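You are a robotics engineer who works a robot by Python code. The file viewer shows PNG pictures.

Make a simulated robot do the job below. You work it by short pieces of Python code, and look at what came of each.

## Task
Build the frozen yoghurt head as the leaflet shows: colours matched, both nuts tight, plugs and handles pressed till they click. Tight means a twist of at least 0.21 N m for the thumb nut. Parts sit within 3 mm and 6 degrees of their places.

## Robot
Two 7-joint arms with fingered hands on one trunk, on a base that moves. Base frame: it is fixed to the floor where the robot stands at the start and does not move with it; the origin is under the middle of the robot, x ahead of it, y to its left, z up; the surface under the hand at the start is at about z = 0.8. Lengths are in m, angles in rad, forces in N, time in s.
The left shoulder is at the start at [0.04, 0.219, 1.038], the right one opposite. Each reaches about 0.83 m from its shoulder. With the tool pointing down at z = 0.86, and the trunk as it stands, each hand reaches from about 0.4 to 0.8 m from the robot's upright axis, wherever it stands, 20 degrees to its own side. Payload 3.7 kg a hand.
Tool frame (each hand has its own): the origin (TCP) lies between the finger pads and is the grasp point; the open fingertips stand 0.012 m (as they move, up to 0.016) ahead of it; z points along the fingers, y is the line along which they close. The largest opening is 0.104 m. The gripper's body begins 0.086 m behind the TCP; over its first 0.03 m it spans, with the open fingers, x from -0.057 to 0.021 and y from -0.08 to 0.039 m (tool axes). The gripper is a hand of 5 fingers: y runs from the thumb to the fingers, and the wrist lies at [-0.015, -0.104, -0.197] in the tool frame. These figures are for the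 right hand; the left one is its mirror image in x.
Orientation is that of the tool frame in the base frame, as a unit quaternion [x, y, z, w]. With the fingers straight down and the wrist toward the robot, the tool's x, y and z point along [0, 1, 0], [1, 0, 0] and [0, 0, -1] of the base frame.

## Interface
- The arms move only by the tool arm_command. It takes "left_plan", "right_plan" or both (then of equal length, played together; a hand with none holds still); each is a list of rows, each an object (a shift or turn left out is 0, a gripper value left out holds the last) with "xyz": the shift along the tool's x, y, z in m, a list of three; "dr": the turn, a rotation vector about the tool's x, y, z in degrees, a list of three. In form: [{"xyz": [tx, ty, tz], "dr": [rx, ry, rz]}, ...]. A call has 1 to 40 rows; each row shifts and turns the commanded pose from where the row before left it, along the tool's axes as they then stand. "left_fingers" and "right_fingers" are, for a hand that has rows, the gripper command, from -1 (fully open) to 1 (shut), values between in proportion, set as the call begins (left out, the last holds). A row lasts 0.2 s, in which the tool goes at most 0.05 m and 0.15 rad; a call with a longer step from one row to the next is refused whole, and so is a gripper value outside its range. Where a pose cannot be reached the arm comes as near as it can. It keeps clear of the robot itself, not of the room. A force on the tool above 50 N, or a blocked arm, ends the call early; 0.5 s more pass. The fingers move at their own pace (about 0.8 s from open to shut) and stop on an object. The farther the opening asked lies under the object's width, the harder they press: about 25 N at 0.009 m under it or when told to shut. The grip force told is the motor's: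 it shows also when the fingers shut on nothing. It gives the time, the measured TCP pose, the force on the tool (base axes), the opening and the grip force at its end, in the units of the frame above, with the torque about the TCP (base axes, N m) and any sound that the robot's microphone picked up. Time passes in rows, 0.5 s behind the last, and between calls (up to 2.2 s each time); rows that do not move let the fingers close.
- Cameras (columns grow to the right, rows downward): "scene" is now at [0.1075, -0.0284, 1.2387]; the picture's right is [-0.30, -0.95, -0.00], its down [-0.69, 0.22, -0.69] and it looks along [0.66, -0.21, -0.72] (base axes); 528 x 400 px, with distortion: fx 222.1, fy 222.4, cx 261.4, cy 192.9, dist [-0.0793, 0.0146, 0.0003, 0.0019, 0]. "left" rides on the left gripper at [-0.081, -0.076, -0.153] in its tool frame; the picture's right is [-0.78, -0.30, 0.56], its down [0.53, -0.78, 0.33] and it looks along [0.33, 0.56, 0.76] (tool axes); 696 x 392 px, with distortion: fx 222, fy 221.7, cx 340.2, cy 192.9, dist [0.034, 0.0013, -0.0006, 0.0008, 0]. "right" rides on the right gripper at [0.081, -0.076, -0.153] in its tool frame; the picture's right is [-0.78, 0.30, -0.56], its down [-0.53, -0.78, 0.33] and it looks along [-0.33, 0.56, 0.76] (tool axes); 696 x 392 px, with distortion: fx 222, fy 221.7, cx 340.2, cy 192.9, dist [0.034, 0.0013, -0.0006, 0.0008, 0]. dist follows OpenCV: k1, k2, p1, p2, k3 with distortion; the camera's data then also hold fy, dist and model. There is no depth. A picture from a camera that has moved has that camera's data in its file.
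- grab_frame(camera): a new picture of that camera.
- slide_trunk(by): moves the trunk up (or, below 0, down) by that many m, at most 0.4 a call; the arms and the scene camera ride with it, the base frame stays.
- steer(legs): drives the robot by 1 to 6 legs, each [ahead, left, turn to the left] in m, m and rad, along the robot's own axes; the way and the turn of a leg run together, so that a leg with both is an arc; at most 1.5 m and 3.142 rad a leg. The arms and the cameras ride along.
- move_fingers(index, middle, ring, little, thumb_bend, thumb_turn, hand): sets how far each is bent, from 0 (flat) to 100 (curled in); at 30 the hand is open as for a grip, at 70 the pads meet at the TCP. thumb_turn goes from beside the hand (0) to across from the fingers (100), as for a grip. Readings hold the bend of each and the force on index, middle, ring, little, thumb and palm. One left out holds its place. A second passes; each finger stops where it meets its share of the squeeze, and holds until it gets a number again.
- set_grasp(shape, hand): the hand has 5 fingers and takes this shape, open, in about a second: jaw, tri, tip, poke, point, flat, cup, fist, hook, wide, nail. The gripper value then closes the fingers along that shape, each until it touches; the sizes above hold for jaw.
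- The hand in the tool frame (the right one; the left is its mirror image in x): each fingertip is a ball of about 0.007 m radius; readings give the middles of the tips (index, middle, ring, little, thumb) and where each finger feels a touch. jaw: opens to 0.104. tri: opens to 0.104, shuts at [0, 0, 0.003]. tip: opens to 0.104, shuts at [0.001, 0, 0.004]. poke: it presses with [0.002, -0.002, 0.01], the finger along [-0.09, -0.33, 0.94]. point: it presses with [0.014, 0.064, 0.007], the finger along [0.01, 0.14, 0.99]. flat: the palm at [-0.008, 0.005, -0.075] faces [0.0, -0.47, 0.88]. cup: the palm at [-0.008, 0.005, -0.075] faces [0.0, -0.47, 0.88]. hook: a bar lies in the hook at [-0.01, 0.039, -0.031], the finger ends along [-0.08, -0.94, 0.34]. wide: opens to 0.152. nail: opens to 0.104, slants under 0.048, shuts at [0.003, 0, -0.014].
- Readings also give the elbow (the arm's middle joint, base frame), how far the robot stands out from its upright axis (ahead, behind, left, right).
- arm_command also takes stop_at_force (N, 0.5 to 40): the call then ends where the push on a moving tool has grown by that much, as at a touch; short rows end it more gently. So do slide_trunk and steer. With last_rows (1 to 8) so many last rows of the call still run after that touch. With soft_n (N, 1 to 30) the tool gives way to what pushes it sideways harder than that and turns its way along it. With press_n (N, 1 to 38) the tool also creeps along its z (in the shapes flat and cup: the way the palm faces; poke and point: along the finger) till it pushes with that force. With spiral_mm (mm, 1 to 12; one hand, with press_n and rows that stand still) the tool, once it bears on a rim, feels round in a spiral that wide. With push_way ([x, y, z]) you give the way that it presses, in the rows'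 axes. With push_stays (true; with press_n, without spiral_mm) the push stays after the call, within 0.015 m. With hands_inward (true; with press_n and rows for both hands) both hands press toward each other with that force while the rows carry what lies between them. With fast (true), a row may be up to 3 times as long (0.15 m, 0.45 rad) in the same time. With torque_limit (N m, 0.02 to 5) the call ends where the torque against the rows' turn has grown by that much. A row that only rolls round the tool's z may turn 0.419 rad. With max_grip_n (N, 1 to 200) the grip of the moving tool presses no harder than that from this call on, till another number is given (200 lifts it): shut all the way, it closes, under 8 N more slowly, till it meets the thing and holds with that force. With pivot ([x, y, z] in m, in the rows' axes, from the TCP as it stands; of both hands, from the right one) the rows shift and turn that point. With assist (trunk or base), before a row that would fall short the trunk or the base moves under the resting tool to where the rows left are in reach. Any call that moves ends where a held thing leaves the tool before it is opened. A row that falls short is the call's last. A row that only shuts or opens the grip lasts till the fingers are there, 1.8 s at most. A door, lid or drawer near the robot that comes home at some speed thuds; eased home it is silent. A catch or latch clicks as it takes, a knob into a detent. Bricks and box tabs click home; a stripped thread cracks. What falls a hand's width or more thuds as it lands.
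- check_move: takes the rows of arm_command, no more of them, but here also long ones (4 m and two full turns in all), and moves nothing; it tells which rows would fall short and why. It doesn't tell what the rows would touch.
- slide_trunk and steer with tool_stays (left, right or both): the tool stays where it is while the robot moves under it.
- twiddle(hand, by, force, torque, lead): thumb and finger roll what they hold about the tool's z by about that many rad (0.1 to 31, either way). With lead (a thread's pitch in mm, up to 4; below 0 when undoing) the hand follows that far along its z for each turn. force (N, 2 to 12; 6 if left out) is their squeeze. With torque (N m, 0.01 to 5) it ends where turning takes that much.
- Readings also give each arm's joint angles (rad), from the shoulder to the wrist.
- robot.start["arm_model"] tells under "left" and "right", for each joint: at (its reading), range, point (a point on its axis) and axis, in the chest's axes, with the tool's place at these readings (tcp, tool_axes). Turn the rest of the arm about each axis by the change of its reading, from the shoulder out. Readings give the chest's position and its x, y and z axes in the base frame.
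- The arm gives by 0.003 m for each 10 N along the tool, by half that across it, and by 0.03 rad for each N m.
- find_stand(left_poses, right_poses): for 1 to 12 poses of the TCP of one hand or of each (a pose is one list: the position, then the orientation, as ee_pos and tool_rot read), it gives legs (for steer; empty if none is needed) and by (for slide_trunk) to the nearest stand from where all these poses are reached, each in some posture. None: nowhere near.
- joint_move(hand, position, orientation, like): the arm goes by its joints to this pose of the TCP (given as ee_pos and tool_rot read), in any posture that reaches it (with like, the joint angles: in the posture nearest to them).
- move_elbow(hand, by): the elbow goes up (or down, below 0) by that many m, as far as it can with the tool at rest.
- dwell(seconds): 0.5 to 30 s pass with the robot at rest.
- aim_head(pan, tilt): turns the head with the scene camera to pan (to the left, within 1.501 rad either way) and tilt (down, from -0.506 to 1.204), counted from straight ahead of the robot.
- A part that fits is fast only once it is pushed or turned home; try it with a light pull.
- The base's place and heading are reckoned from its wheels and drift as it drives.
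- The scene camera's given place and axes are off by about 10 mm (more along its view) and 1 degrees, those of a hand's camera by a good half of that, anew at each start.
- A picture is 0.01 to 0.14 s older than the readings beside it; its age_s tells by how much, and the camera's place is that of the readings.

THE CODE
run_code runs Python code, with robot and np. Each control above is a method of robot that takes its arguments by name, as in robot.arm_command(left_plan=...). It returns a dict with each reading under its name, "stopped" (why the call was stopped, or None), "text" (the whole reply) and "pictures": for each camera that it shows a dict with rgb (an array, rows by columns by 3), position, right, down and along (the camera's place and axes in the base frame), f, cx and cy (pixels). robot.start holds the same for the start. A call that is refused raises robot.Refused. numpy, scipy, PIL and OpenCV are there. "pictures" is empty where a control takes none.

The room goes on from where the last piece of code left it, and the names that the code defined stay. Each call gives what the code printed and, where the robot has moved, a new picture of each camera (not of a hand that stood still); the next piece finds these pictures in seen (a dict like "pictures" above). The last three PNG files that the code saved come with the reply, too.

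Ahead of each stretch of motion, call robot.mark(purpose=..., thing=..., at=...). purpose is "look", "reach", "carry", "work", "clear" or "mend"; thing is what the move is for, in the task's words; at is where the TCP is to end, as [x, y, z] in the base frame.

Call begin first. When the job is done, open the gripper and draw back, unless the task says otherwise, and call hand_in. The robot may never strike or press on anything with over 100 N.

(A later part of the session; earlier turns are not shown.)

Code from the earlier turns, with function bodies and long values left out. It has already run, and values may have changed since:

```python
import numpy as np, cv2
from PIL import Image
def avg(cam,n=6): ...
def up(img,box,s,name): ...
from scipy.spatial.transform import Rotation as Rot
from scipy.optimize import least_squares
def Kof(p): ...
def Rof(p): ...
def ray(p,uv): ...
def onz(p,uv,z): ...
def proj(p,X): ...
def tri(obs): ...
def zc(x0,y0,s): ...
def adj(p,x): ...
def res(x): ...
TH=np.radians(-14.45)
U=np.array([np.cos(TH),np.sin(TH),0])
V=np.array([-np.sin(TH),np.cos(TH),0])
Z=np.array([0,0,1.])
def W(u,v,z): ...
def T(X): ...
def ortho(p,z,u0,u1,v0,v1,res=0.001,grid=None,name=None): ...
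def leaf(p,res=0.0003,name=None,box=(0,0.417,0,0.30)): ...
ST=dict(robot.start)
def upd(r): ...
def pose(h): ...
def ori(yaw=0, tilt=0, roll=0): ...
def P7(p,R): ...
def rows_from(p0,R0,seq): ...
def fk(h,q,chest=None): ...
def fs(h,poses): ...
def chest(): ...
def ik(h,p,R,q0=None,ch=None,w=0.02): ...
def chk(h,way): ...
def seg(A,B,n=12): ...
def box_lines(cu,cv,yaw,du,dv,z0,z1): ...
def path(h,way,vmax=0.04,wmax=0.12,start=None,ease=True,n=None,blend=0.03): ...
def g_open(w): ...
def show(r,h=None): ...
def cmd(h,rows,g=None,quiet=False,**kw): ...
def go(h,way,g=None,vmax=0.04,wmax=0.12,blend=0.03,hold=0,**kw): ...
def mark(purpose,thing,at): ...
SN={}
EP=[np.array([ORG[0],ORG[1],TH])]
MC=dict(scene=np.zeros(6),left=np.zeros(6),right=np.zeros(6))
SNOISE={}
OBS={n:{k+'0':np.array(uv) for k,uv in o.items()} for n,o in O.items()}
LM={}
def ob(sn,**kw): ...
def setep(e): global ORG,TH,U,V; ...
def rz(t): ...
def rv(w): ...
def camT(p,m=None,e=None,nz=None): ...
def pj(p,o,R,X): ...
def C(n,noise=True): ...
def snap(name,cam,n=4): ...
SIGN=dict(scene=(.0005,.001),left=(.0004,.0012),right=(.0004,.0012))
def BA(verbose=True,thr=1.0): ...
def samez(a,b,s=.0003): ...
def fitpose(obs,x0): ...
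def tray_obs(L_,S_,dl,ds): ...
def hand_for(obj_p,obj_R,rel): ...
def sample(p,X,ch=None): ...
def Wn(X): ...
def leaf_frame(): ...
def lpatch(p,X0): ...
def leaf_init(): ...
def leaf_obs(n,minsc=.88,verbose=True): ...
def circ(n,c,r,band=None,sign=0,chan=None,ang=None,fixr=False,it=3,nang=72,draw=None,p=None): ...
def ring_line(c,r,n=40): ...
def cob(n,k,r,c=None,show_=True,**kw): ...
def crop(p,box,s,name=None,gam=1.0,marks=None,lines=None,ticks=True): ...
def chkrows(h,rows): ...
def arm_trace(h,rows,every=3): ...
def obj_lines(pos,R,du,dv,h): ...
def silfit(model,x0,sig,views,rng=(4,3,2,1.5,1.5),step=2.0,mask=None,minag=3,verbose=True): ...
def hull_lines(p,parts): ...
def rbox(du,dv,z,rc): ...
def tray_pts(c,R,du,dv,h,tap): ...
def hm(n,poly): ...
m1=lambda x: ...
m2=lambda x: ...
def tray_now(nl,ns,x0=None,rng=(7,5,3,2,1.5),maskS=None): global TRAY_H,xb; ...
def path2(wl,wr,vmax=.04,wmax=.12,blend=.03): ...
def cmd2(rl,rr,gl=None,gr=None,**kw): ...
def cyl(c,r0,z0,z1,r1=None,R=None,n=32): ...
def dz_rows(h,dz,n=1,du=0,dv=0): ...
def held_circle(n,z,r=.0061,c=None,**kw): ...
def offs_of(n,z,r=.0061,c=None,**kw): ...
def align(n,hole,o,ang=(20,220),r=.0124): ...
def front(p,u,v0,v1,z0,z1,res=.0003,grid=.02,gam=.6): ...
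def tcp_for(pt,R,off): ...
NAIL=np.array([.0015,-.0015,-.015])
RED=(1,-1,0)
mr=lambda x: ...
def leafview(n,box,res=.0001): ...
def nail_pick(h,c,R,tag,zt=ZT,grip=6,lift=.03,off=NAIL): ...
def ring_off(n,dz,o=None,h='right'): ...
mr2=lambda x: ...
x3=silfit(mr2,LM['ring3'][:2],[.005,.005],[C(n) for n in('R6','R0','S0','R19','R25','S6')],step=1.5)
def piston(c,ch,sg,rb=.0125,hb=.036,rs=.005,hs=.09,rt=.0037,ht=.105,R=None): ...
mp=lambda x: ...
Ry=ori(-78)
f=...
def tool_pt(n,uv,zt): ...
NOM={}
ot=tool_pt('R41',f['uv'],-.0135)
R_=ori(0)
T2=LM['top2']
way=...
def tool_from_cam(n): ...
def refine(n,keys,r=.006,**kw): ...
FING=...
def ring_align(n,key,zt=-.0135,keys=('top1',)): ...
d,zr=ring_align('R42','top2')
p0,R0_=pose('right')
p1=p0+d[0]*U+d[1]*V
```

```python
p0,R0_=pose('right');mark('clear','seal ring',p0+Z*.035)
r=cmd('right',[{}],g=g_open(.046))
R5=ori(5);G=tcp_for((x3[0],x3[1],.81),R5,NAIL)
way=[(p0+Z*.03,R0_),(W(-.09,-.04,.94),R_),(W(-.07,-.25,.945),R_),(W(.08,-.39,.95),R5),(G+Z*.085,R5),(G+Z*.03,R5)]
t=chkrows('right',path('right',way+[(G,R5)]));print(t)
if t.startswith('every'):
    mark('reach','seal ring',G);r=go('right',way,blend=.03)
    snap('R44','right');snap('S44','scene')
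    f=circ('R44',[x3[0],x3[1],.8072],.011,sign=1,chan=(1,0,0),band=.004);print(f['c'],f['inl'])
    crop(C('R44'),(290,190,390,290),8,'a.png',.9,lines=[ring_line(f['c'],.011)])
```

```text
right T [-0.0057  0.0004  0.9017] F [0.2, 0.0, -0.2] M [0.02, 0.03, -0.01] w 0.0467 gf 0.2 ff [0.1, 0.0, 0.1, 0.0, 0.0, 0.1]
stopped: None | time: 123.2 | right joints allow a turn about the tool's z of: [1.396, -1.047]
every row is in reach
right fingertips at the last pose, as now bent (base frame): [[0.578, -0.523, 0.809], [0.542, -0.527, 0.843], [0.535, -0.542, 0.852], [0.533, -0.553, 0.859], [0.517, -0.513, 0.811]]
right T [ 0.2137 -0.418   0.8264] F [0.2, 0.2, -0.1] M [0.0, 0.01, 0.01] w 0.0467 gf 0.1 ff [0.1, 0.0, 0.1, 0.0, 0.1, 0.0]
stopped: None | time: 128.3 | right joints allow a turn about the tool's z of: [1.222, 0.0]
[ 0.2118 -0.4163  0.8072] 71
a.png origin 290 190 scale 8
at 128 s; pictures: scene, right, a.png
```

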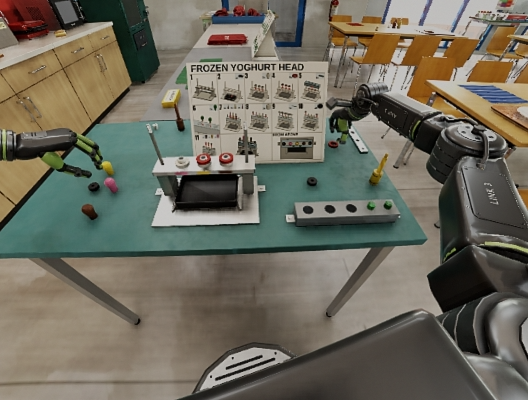

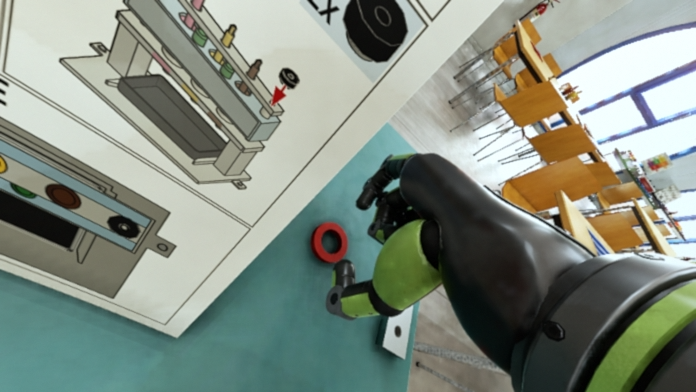

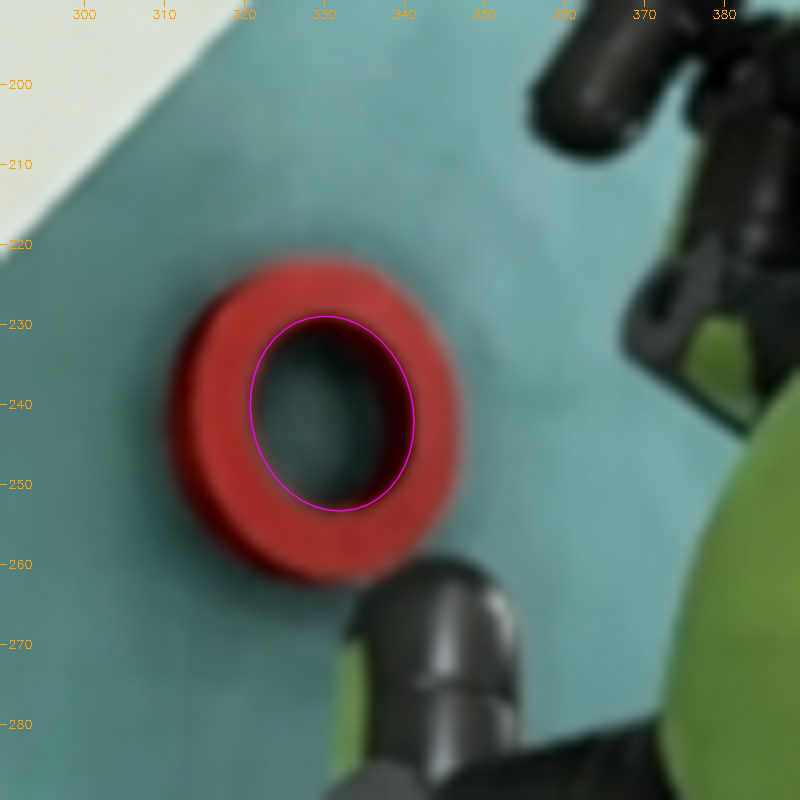

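```python
def rd(n):
    """reading minus camera-derived TCP, table frame"""
    h=SN[n]['cam'];return T(np.array(SN[n]['st'][h+'_ee_pos']))-T(tool_from_cam(n)[0])
print(rd('R44'));NAIL=np.array([.0017,-.001,-.015])
r=nail_pick('right',(f['c']+rd('R44'))[:2],R5,'R45',zt=.801)
if 'R45b' in SN and min(r['right_finger forces'][i] for i in(0,4))>2:
    p0,R0_=pose('right');T1=LM['top1'];mark('carry','seal ring',W(T1[0],T1[1],.902))
    r=go('right',[(p0+Z*.024,R5)],vmax=.008)
    snap('R46','right');pt,Rt=tool_from_cam('R46');f=circ('R46',T(pt+Rt.apply(ot)),.011,sign=1,chan=(1,0,0),band=.003);print(f['uv'],f['inl'])
    crop(C('R46'),(310,180,410,300),8,'b.png',.8)
    if np.linalg.norm(f['uv']-[354.5,232.6])<3 and r['right_finger forces'][0]>2:
        way=[(p0+Z*.10,R5),(W(.07,-.38,.945),R5),(W(-.075,-.25,.945),R_),(W(-.09,-.02,.945),R_),(tcp_for((T1[0]-.001,T1[1],.957),R_,ot),R_),(tcp_for((T1[0]-.001,T1[1],.935),R_,ot),R_)]
        r=go('right',way,blend=.03);snap('R47','right');snap('L47','left')
        d,zr=ring_align('R47','top1',keys=());print(d)
```

```text
[-0.0001  0.0002 -0.001 ]
right T [ 0.214  -0.4154  0.7943] F [0.0, -0.1, 0.6] M [0.02, 0.01, -0.02] w 0.0454 gf 0.2 ff [0.6, 0.1, 0.0, 0.0, 0.2, 0.0]
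stopped: stopped in row 7 (right hand): the force on the tool changed by as much as was asked; the commanded pose now lies on the row's line, as far along as the tool got | time: 130.6 | right joints allow a turn about the tool's z of: [1.047, 0.0] | stopped in row 7 (right hand): the force on the tool changed by as much as was asked; the commanded pose now lies on the row's line, as far along as the tool got
right T [ 0.2136 -0.4159  0.7938] F [-0.8, -0.2, 3.2] M [0.03, -0.05, -0.01] w 0.0293 gf 6.4 ff [9.0, 0.0, 0.0, 0.1, 7.9, 0.0]
stopped: None | time: 132.3 | right joints allow a turn about the tool's z of: [1.047, 0.0]
[0.0024, 0.0217, -0.0133] [0.0027, -0.0244, -0.0151]
right T [ 0.2133 -0.4156  0.816 ] F [-0.1, -0.3, -0.4] M [-0.02, 0.0, -0.02] w 0.0288 gf 7.1 ff [6.2, 0.1, 0.0, 0.0, 6.3, 0.0]
stopped: None | time: 133.8 | right joints allow a turn about the tool's z of: [1.222, 0.0]
[354.711  232.9182] 54
b.png origin 310 180 scale 8
right T [-0.0079  0.0565  0.9197] F [-0.5, 0.1, 0.3] M [-0.01, 0.03, 0.0] w 0.0288 gf 5.9 ff [7.0, 0.0, 0.0, 0.1, 7.0, 0.1]
stopped: None | time: 139.0 | right joints allow a turn about the tool's z of: [1.047, -1.047]
R47 refined on 16 [-0.6 -2.2 -0.9  0.5  0.9 -1. ]
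map [-0.0054  0.0572  0.9176] flange [-0.0049  0.0568  0.9071] 48 ring [-0.0089  0.0572] 0.9327503806169052
a.png origin 300 195 scale 11
[ 0.0037 -0.0002]
at 139 s; pictures: scene, right, b.png, a.png
```

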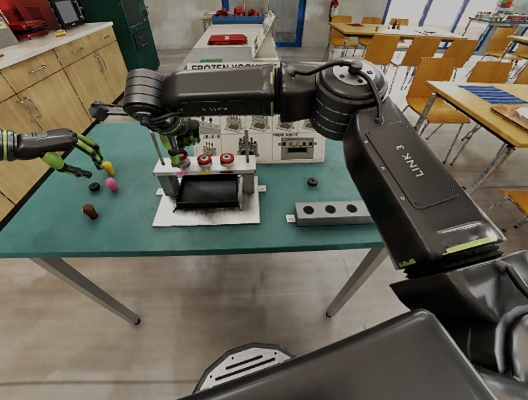

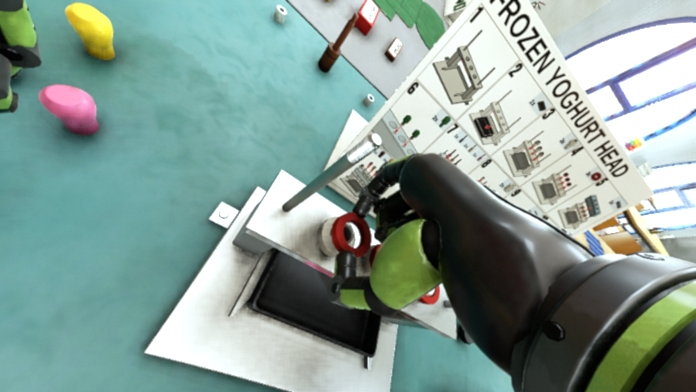

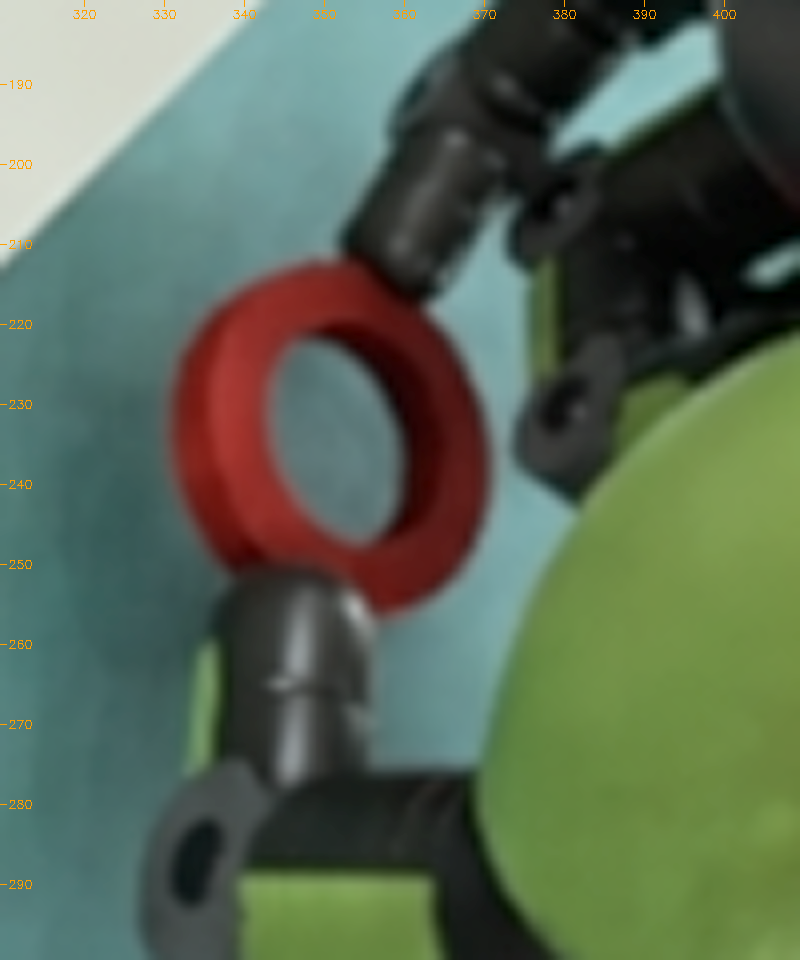

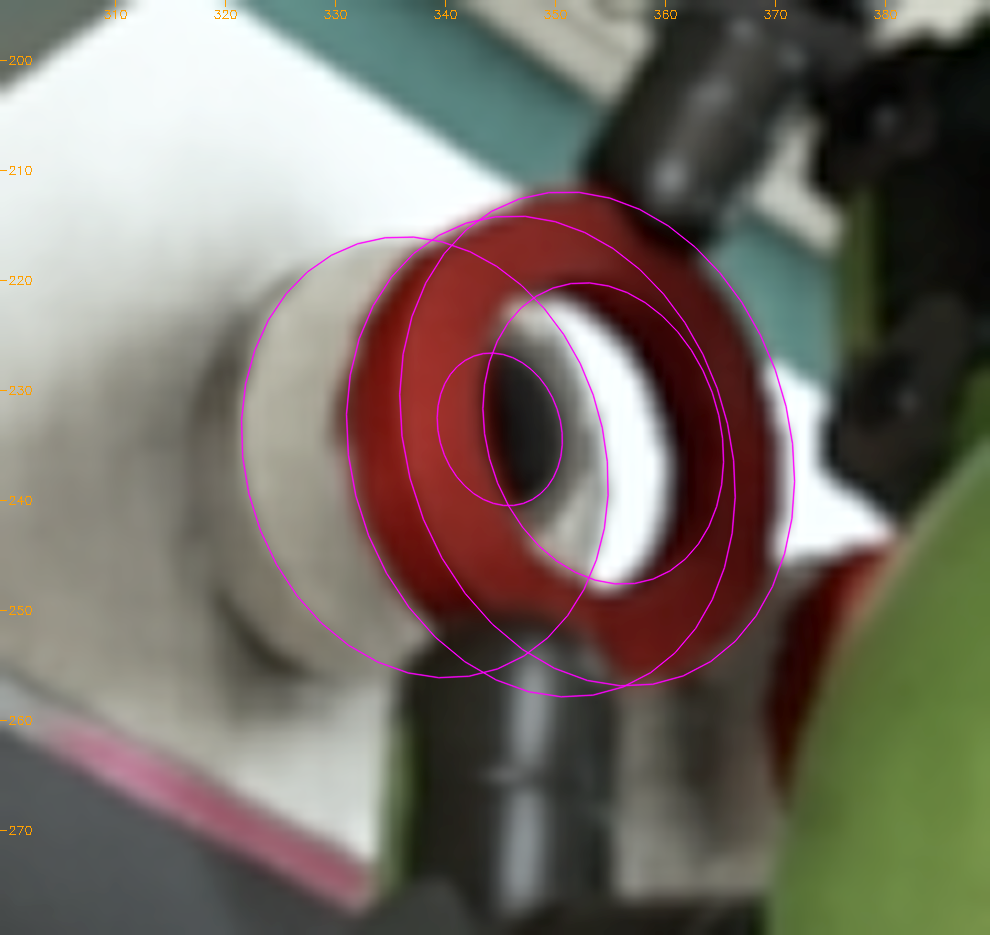

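```python
p0,R0_=pose('right');p1=p0+.0036*U-.0008*V
r=go('right',[(p1-Z*.004,R0_),(p1-Z*(zr-.9125),R0_)],vmax=.005,blend=.002,stop_at_force=3)
snap('R48','right');snap('L48','left')
crop(C('R48'),(300,180,400,300),8,'a.png',.8);crop(C('L48'),(360,45,440,135),10,'c.png',.9);
```

```text
right T [-0.0041  0.0548  0.9024] F [0.8, -0.2, 0.8] M [0.01, -0.04, -0.03] w 0.029 gf 6.2 ff [8.1, 0.1, 0.1, 0.1, 7.5, 0.1]
stopped: stopped in row 6 (right hand): the force on the tool changed by as much as was asked; the commanded pose now lies on the row's line, as far along as the tool got | time: 141.1 | right joints allow a turn about the tool's z of: [1.047, -1.047] | stopped in row 6 (right hand): the force on the tool changed by as much as was asked; the commanded pose now lies on the row's line, as far along as the tool got
a.png origin 300 180 scale 8
c.png origin 360 45 scale 10
at 141 s; pictures: scene, right, a.png, c.png
```

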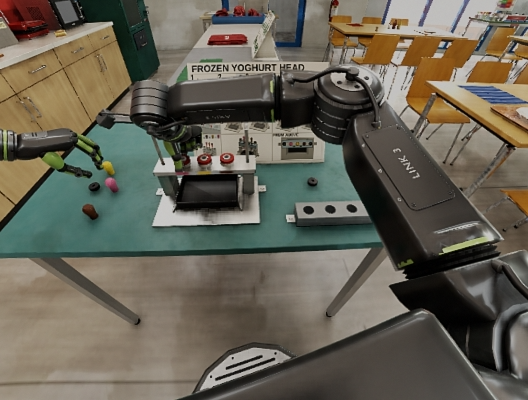

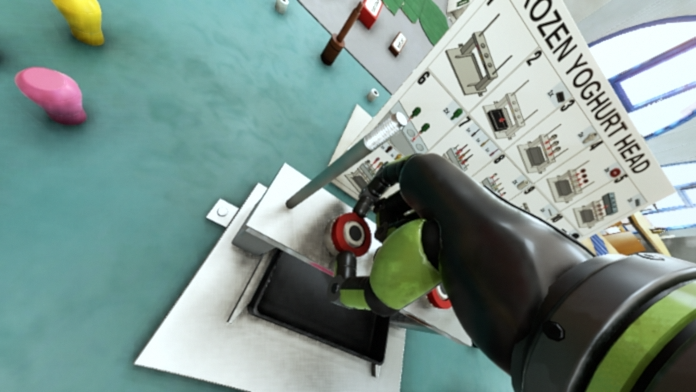

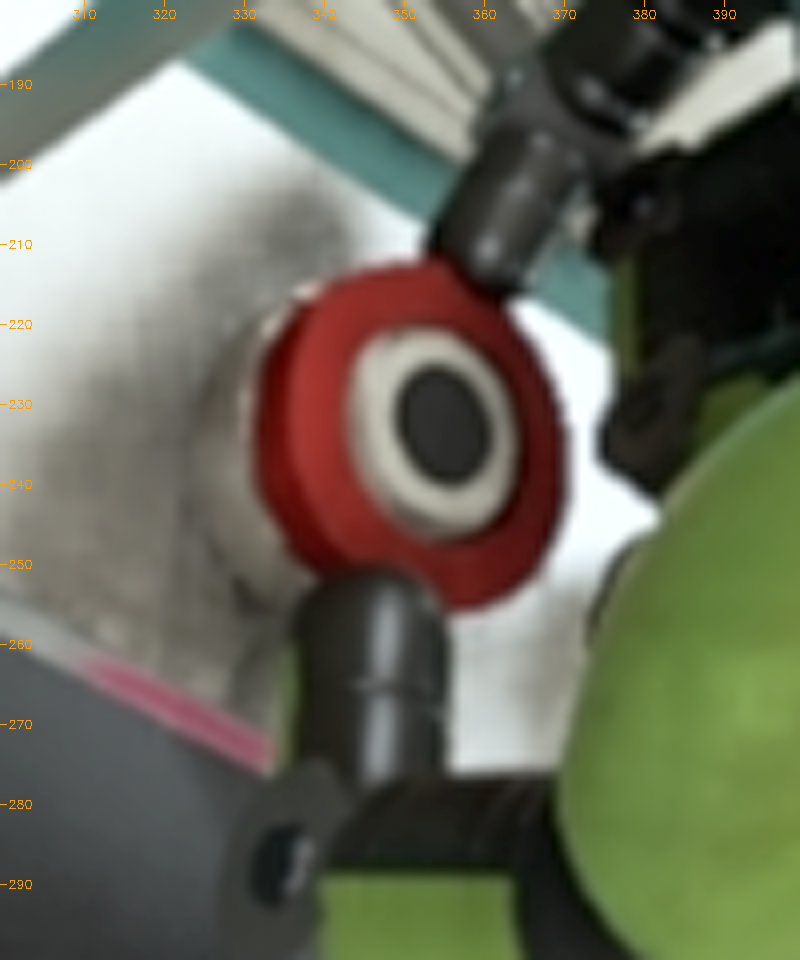

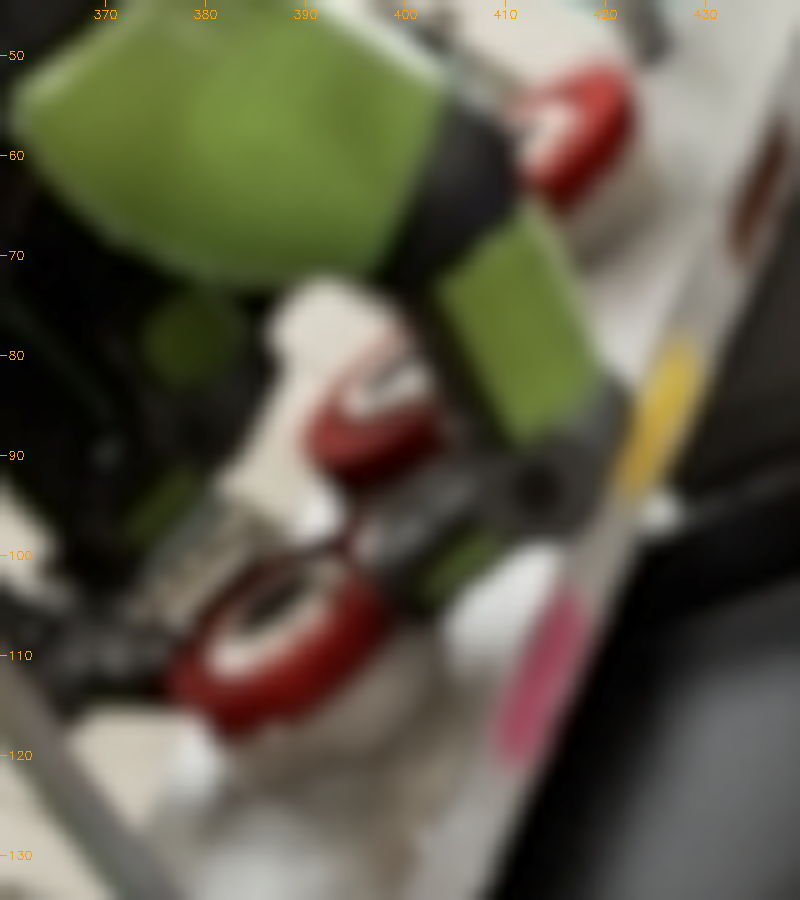

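```python
p0,R0_=pose('right');mark('clear','seal ring',p0+Z*.035)
r=cmd('right',[{}],g=g_open(.046))
def floor(n,z=0): return ortho(C(n),z,-1.4,1.4,-2.2,.9,.004,.2)
Image.fromarray(np.hstack([floor('S14'),floor('R39')])).save('a.png')
Image.fromarray(np.hstack([floor('L12'),floor('R25')])).save('b.png')
crop(C('S14'),(330,0,528,300),4,'c.png');
print(r['stands out'],T(np.r_[r['robot x, y, heading'][:2],0]))
```

```text
right T [-0.0045  0.0549  0.902 ] F [0.3, -0.6, 0.1] M [-0.01, 0.0, -0.01] w 0.0462 gf 0.0 ff [0.0, 0.0, 0.0, 0.0, 0.0, 0.0]
stopped: None | time: 142.4 | right joints allow a turn about the tool's z of: [1.047, -1.047]
c.png origin 330 0 scale 4
[0.641, 0.408, 0.535, 0.293] [-0.5492 -0.1164  0.    ]
at 142 s; pictures: scene, right, a.png, b.png, c.png
```

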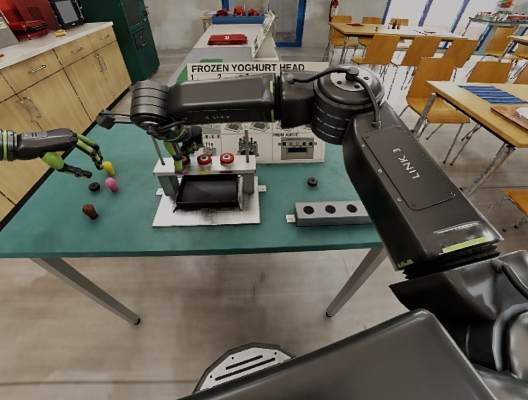

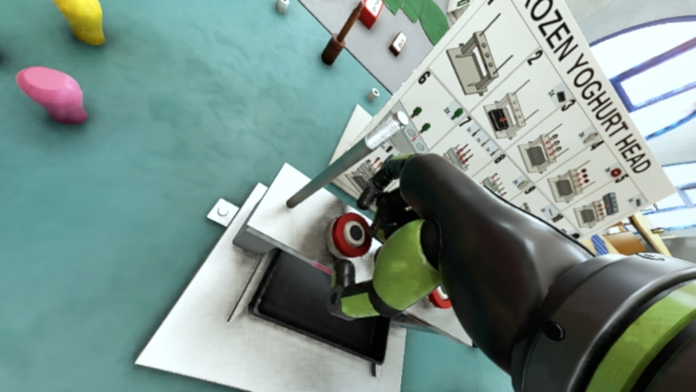

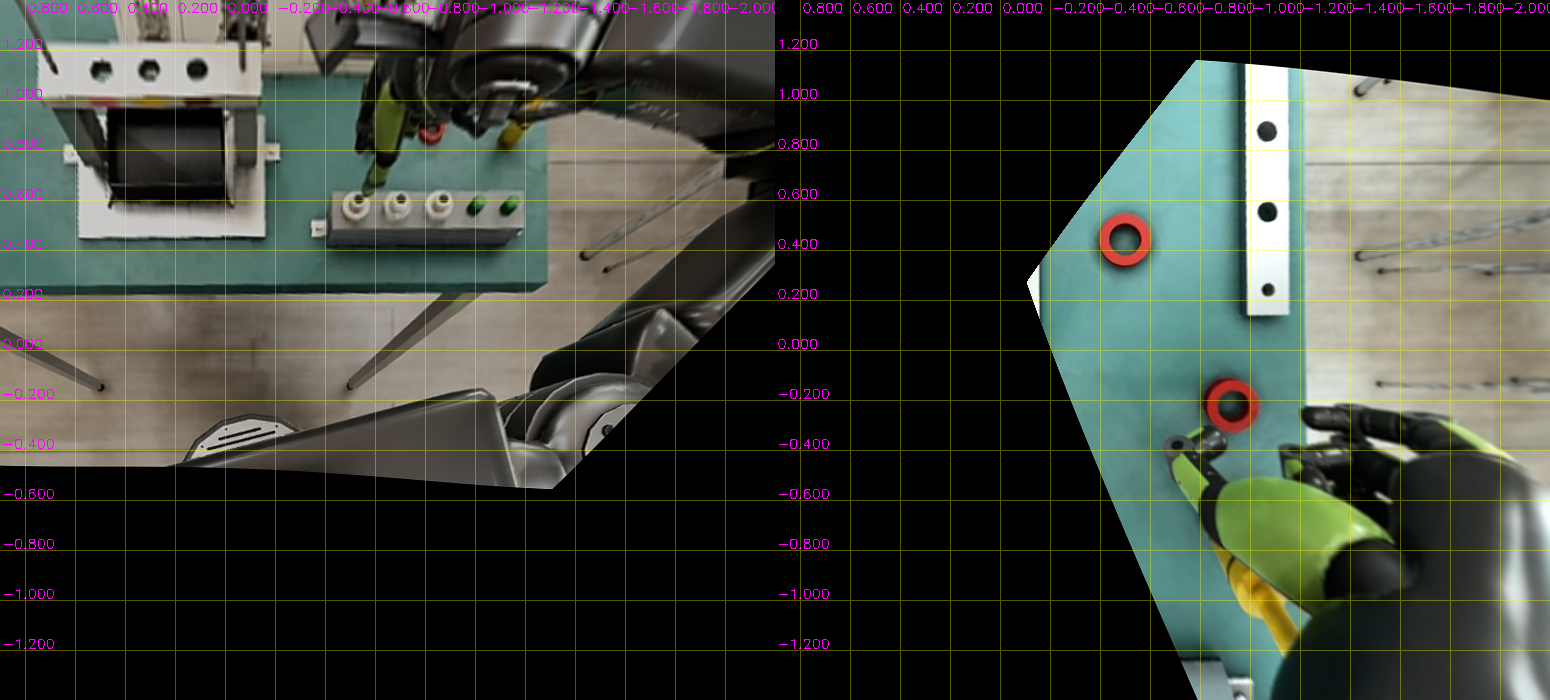

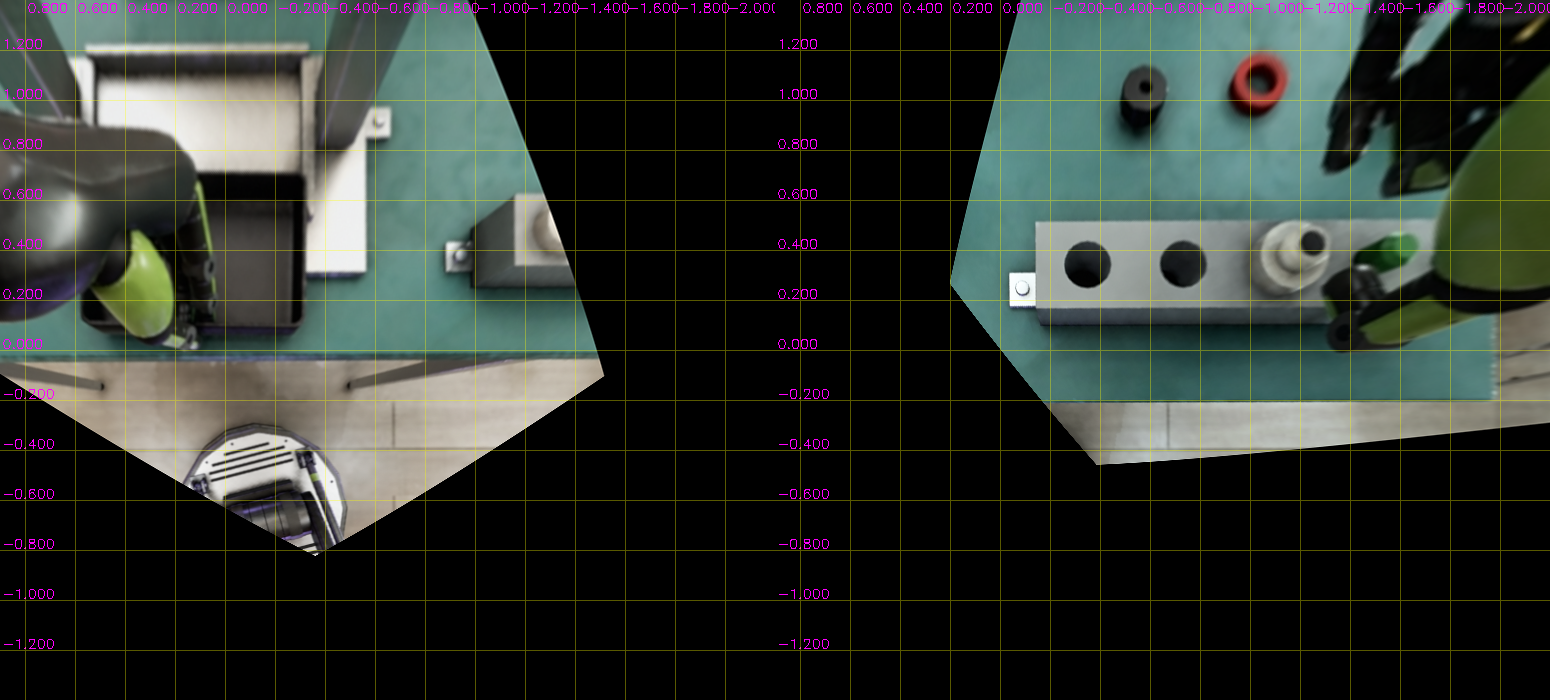

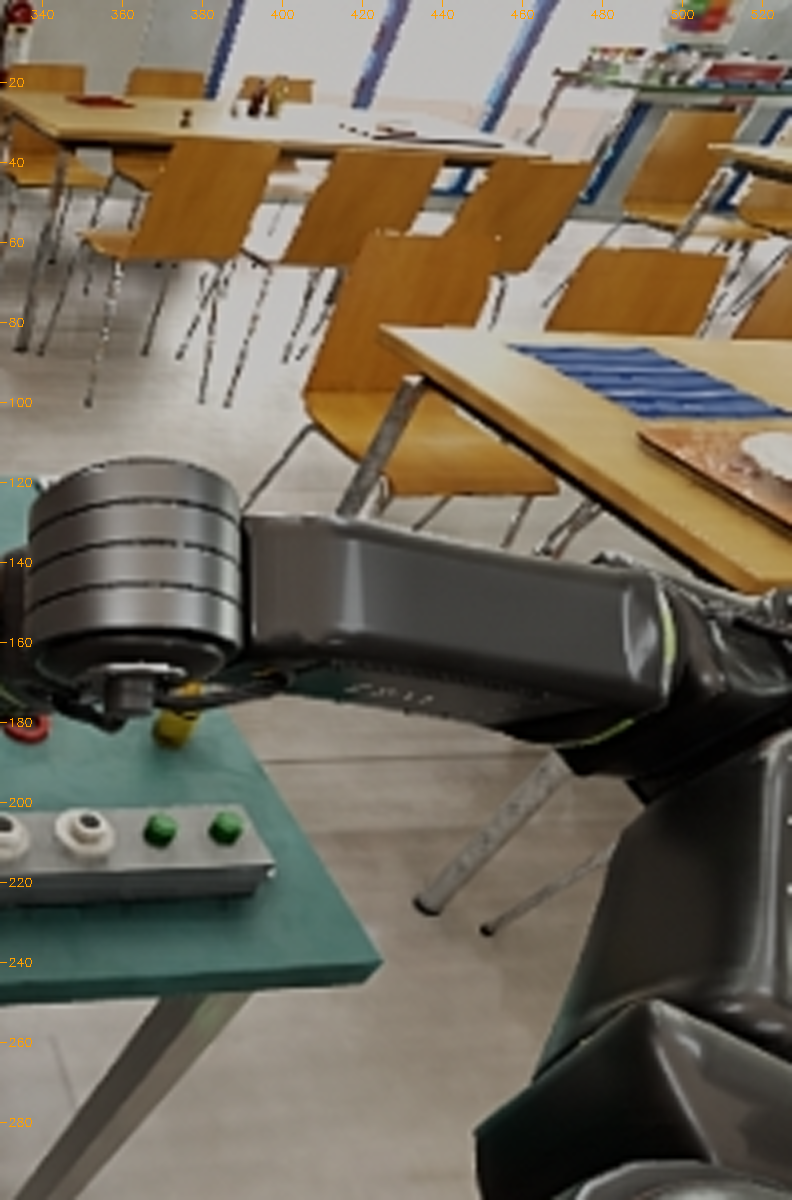

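```python
p0,R0_=pose('right')
wr=[(p0+Z*.035,R0_),(W(-.10,.0,.97),ori(5,5)),(W(-.115,-.18,1.10),ori(14,18))]
wl=[(W(-.09,.25,1.02),ori(-25,20)),(W(-.19,.16,1.10),ori(5,20))]
rl,rr=path2(wl,wr,blend=.04);t=robot.check_move(left_plan=rl,right_plan=rr)['text'];print(t)
if t.startswith('every'):
    mark('clear','seal ring',wr[-1][0]);r=cmd2(rl,rr,gl=g_open(.03));print(r['stands out'],T(r['left_elbow']),T(r['right_elbow']))
    snap('S49','scene');snap('R49','right');snap('L49','left')
    mark('look','head block',wr[-1][0]);r=upd(robot.aim_head(pan=-1.35,tilt=.75));snap('S50','scene')
    Image.fromarray(np.hstack([floor('S50'),floor('R49')])).save('a.png');crop(C('S49'),(150,130,270,235),9,'b.png');
```

```text
every row is in reach
left fingertips at the last pose, as now bent (base frame): [[0.314, 0.128, 1.102], [0.317, 0.145, 1.102], [0.319, 0.16, 1.106], [0.318, 0.177, 1.118], [0.286, 0.139, 1.092]]
right fingertips at the last pose, as now bent (base frame): [[0.311, -0.208, 1.122], [0.268, -0.218, 1.144], [0.263, -0.233, 1.15], [0.259, -0.244, 1.157], [0.253, -0.207, 1.104]]
left T [-0.1884  0.1551  1.1004] F [0.5, 0.1, -0.2] M [-0.02, 0.0, 0.01] w 0.028 gf 0.0 ff [0.1, 0.0, 0.0, 0.0, 0.0, 0.0]
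right T [-0.1144 -0.1802  1.1007] F [-0.4, 1.0, 0.0] M [0.0, 0.02, 0.01] w 0.0462 gf 0.0 ff [0.1, 0.1, 0.0, 0.0, 0.1, 0.0]
stopped: None | time: 145.9 | left joints allow a turn about the tool's z of: [3.665, -2.443] | right joints allow a turn about the tool's z of: [4.712, -0.873]
[0.467, 0.409, 0.544, 0.527] [-0.5087  0.3906  1.1657] [-0.2444 -0.5165  1.1727]
b.png origin 150 130 scale 9
at 148 s; pictures: scene, right, left, a.png, b.png
```

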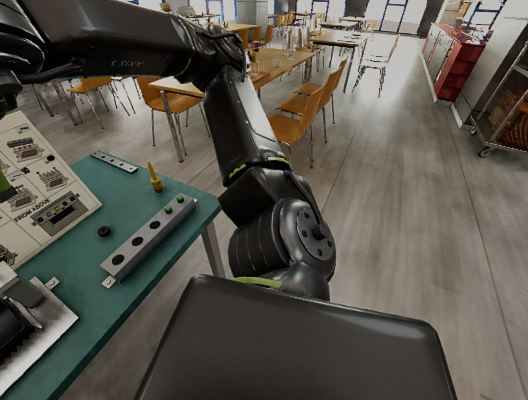

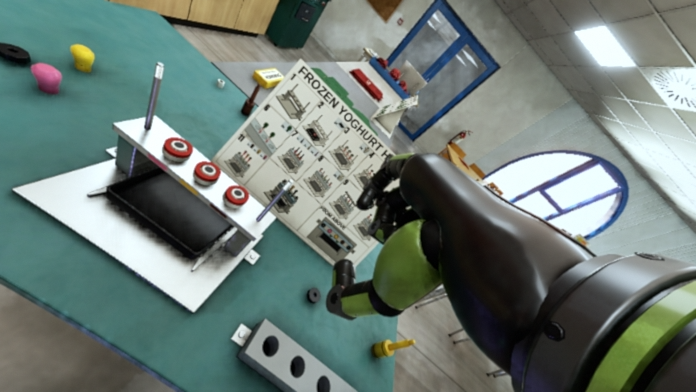

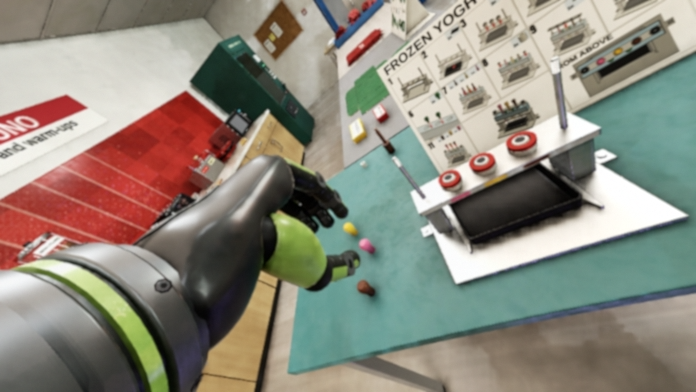

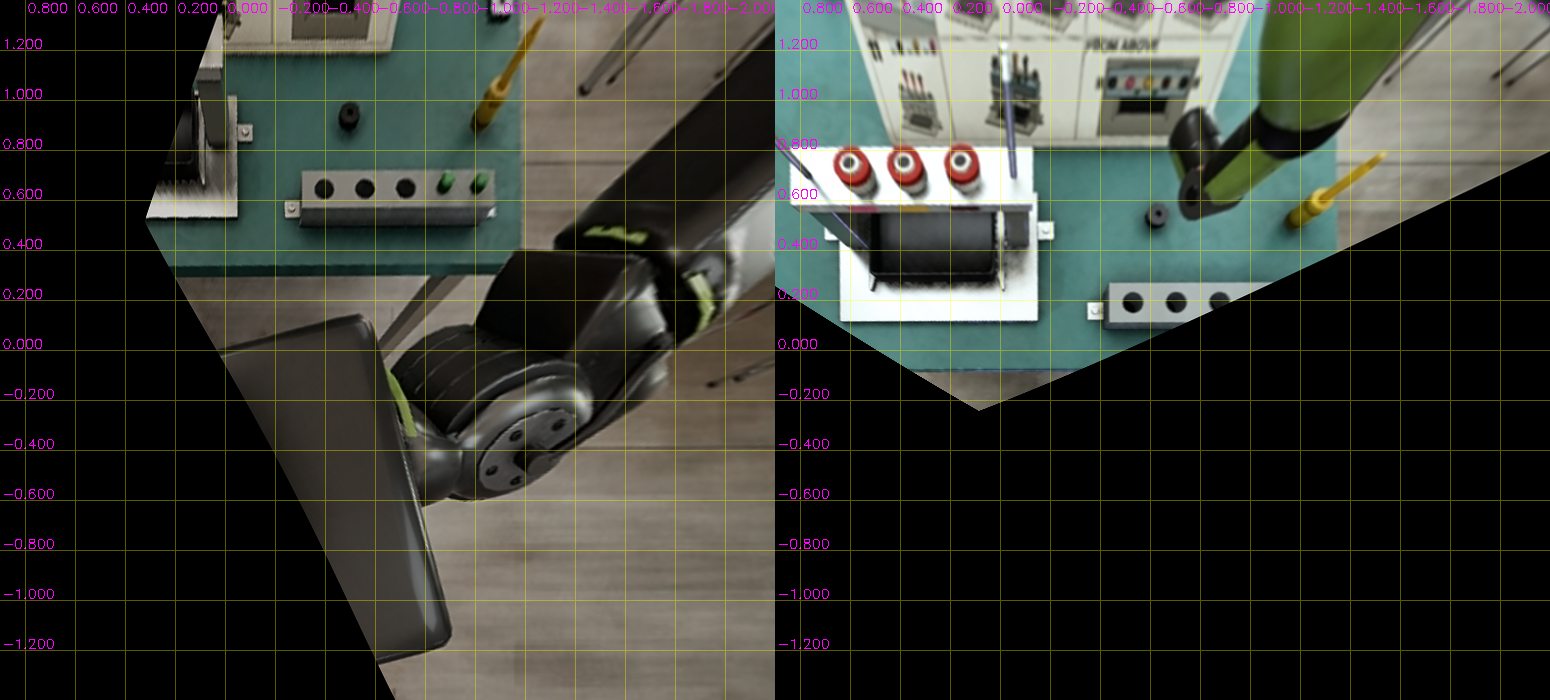

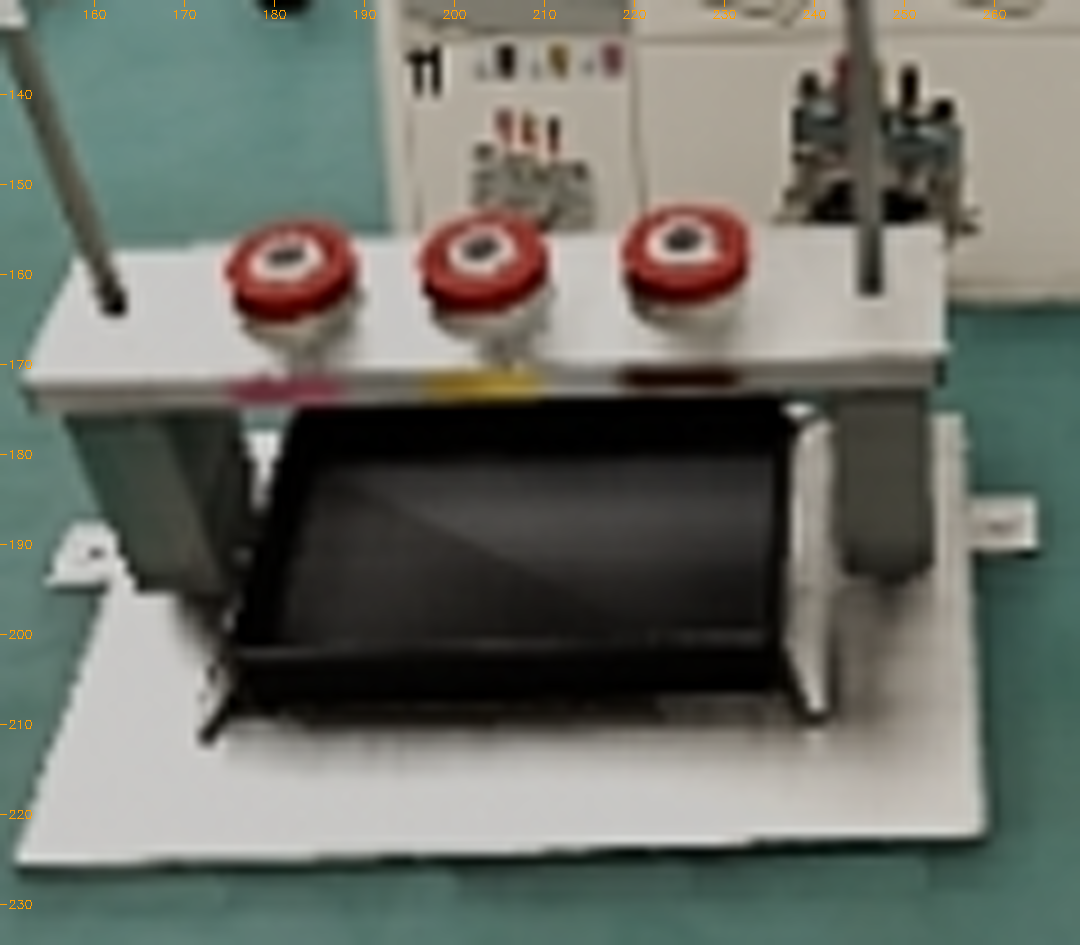

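```python
for n in('R49','L49','S49'): refine(n,('top1','top2','top3'),r=.0057)
BA(verbose=False)
print({k:np.round(LM[k],4) for k in('hole2','top1','top2','top3','baseFR','baseFL','studLt','studRt','studLb','studRb')})
ims=[ortho(C(n),.8315,-.11,-.03,-.10,.10,0.0002,0.01) for n in('R35','R43','R49')]
Image.fromarray((255*(np.vstack(ims)/255.)**.6).astype(np.uint8)).save('a.png')
ims=[ortho(C(n),.25,-.9,-.2,-.5,.3,0.0015,0.1) for n in('L12','R6','R14')]
Image.fromarray(np.hstack(ims)).save('b.png')
print(T(onz(C('S50'),(484,152),0)),T(onz(C('S50'),(311,167),0)))
```

```text
R49 refined on 24 [-0.  -0.1 -0.1 -0.3  0.3  0.2]
L49 refined on 22 [ 0.1 -0.1 -0.4 -0.   0.1  0.5]
S49 refined on 20 [ 0.2  0.1  0.1  0.  -0.2 -0. ]
{'hole2': array([-0.0044,  0.0015,  0.8989]), 'top1': array([-0.0054,  0.0571,  0.9174]), 'top2': array([-0.0051,  0.002 ,  0.9176]), 'top3': array([-0.0042, -0.0542,  0.9179]), 'baseFR': array([-0.1276, -0.1341,  0.8059]), 'baseFL': array([-0.1298,  0.1338,  0.8057]), 'studLt': array([-0.0047,  0.1094,  1.0118]), 'studRt': array([-0.0038, -0.1064,  1.0118]), 'studLb': array([-0.0046,  0.1091,  0.898 ]), 'studRb': array([-0.0039, -0.1065,  0.898 ])}
[-1.8443 -3.2289  0.    ] [-0.1385 -1.9401  0.    ]
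at 148 s; pictures: a.png, b.png
```

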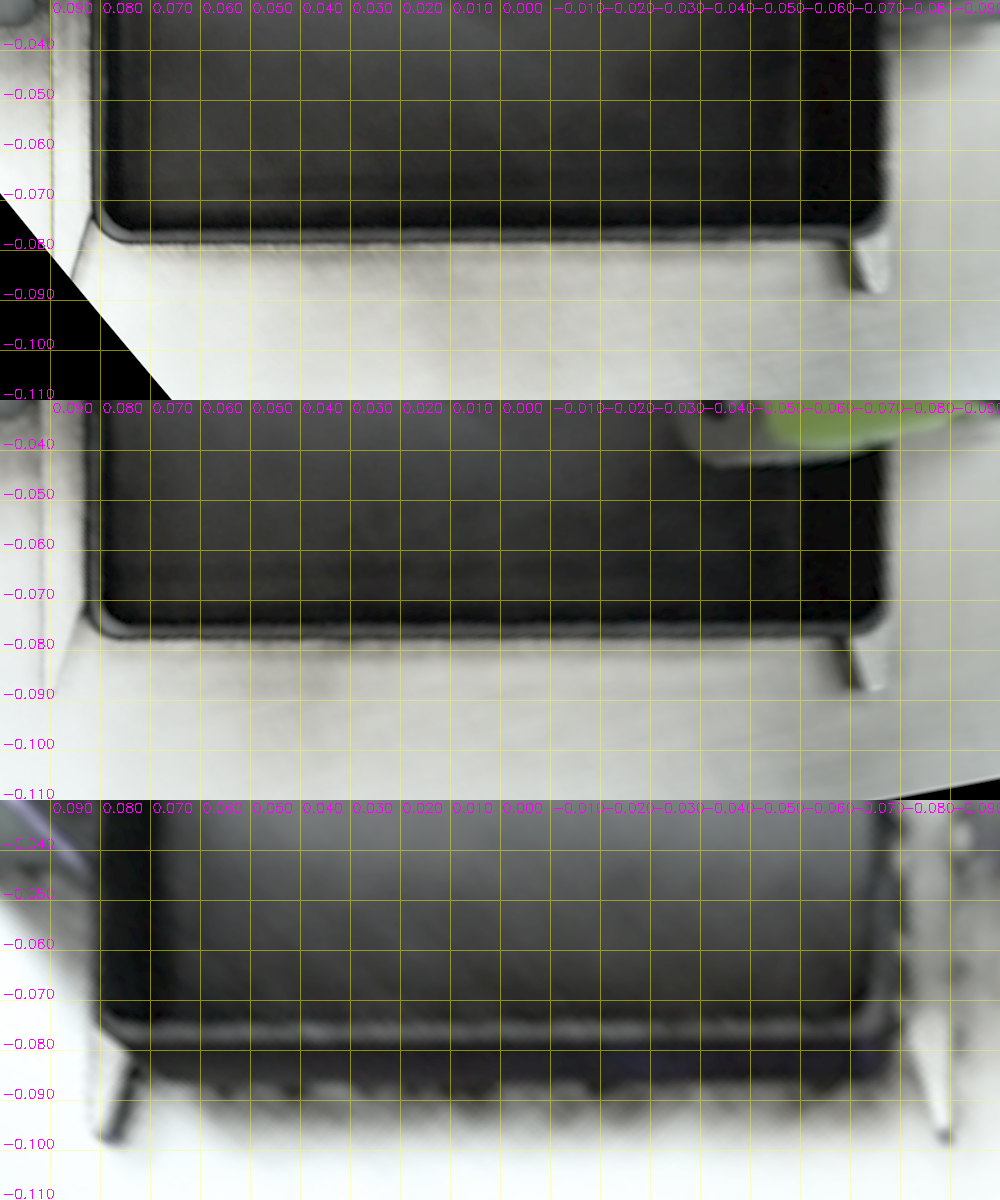

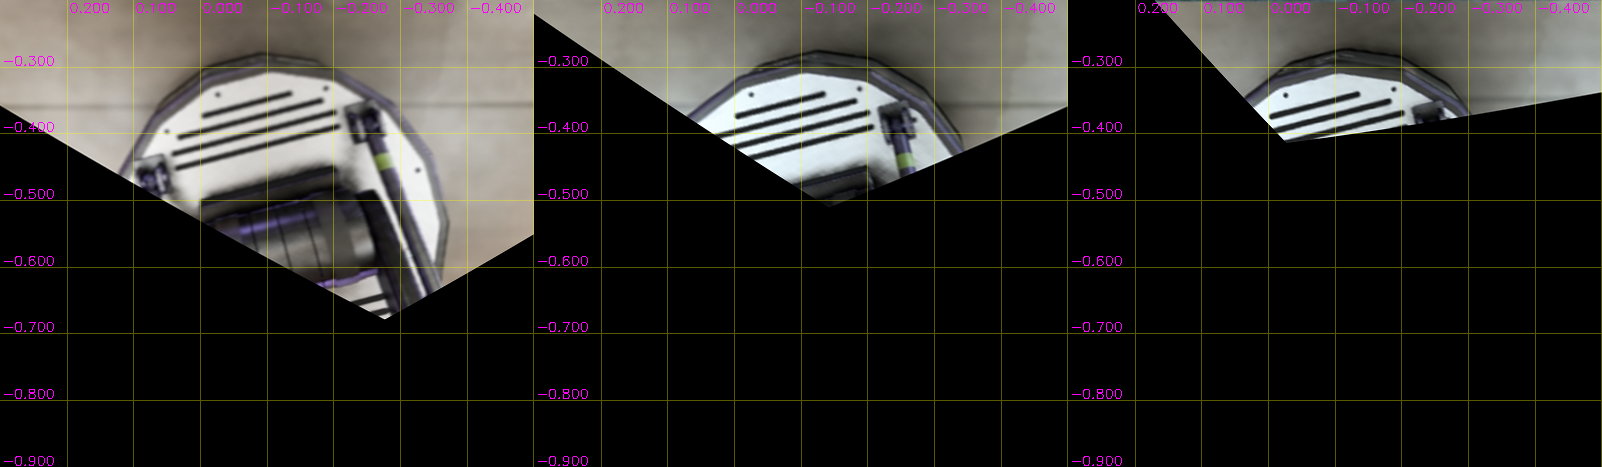

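```python
def base_T():
    x,y,h=ST['robot x, y, heading'];t=T([x,y,0]);return np.array([t[0],t[1],h-TH])
def legs_to(way,start=None):
    cur=np.array(start if start is not None else base_T(),float);L=[]
    for u,v,hd_ in way:
        th=np.radians(hd_)-cur[2];d=rz(-cur[2])[:2,:2]@(np.array([u,v])-cur[:2])
        Vm=np.eye(2) if abs(th)<1e-6 else np.array([[np.sin(th),-(1-np.cos(th))],[1-np.cos(th),np.sin(th)]])/th
        a_=np.linalg.solve(Vm,d);L.append([float(a_[0]),float(a_[1]),float(th)]);cur=np.array([u,v,np.radians(hd_)])
    return L
def hand_after(h,goal):
    b=base_T();t=T(pose(h)[0]);d=rz(np.radians(goal[2])-b[2])@(t-[b[0],b[1],0]);return W(goal[0]+d[0],goal[1]+d[1],d[2])
def drive(way,purpose,thing,h='right',**kw):
    mark(purpose,thing,hand_after(h,way[-1]));L=legs_to(way);print(np.round(L,3))
    r=upd(robot.steer(legs=L,**kw));EP.append(EP[-1].copy());show(r);b=base_T();print('base',b[:2],np.degrees(b[2]),r['stands out']);return r
r=upd(robot.aim_head(pan=0.05,tilt=.68))
r=drive([(-.50,-.85,30),(.15,-.87,70)],'reach','head block')
snap('S51','scene');snap('R51','right');snap('L51','left')
mk=[W(*LM[k]) for k in LM if not k.startswith('lf')]
crop(C('S51'),(100,60,400,300),5,'a.png',marks=mk);
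```

```text
[[-0.232 -0.7    0.274]
 [ 0.411 -0.521  0.698]]
left T [ 0.1145 -0.3949  1.1   ] F [0.4, 0.3, -0.7] M [-0.04, 0.01, 0.0] w 0.028 gf 0.1 ff [0.0, 0.1, 0.1, 0.0, 0.1, 0.0]
right T [ 0.4353 -0.5239  1.1007] F [0.5, -0.2, -0.6] M [-0.02, 0.0, -0.01] w 0.0462 gf 0.1 ff [0.0, 0.1, 0.1, 0.0, 0.0, 0.0]
stopped: None | time: 157.2
base [ 0.1386 -0.8454] 70.27546333660179 [0.467, 0.409, 0.544, 0.527]
a.png origin 100 60 scale 5
at 157 s; pictures: scene, right, left, a.png
```

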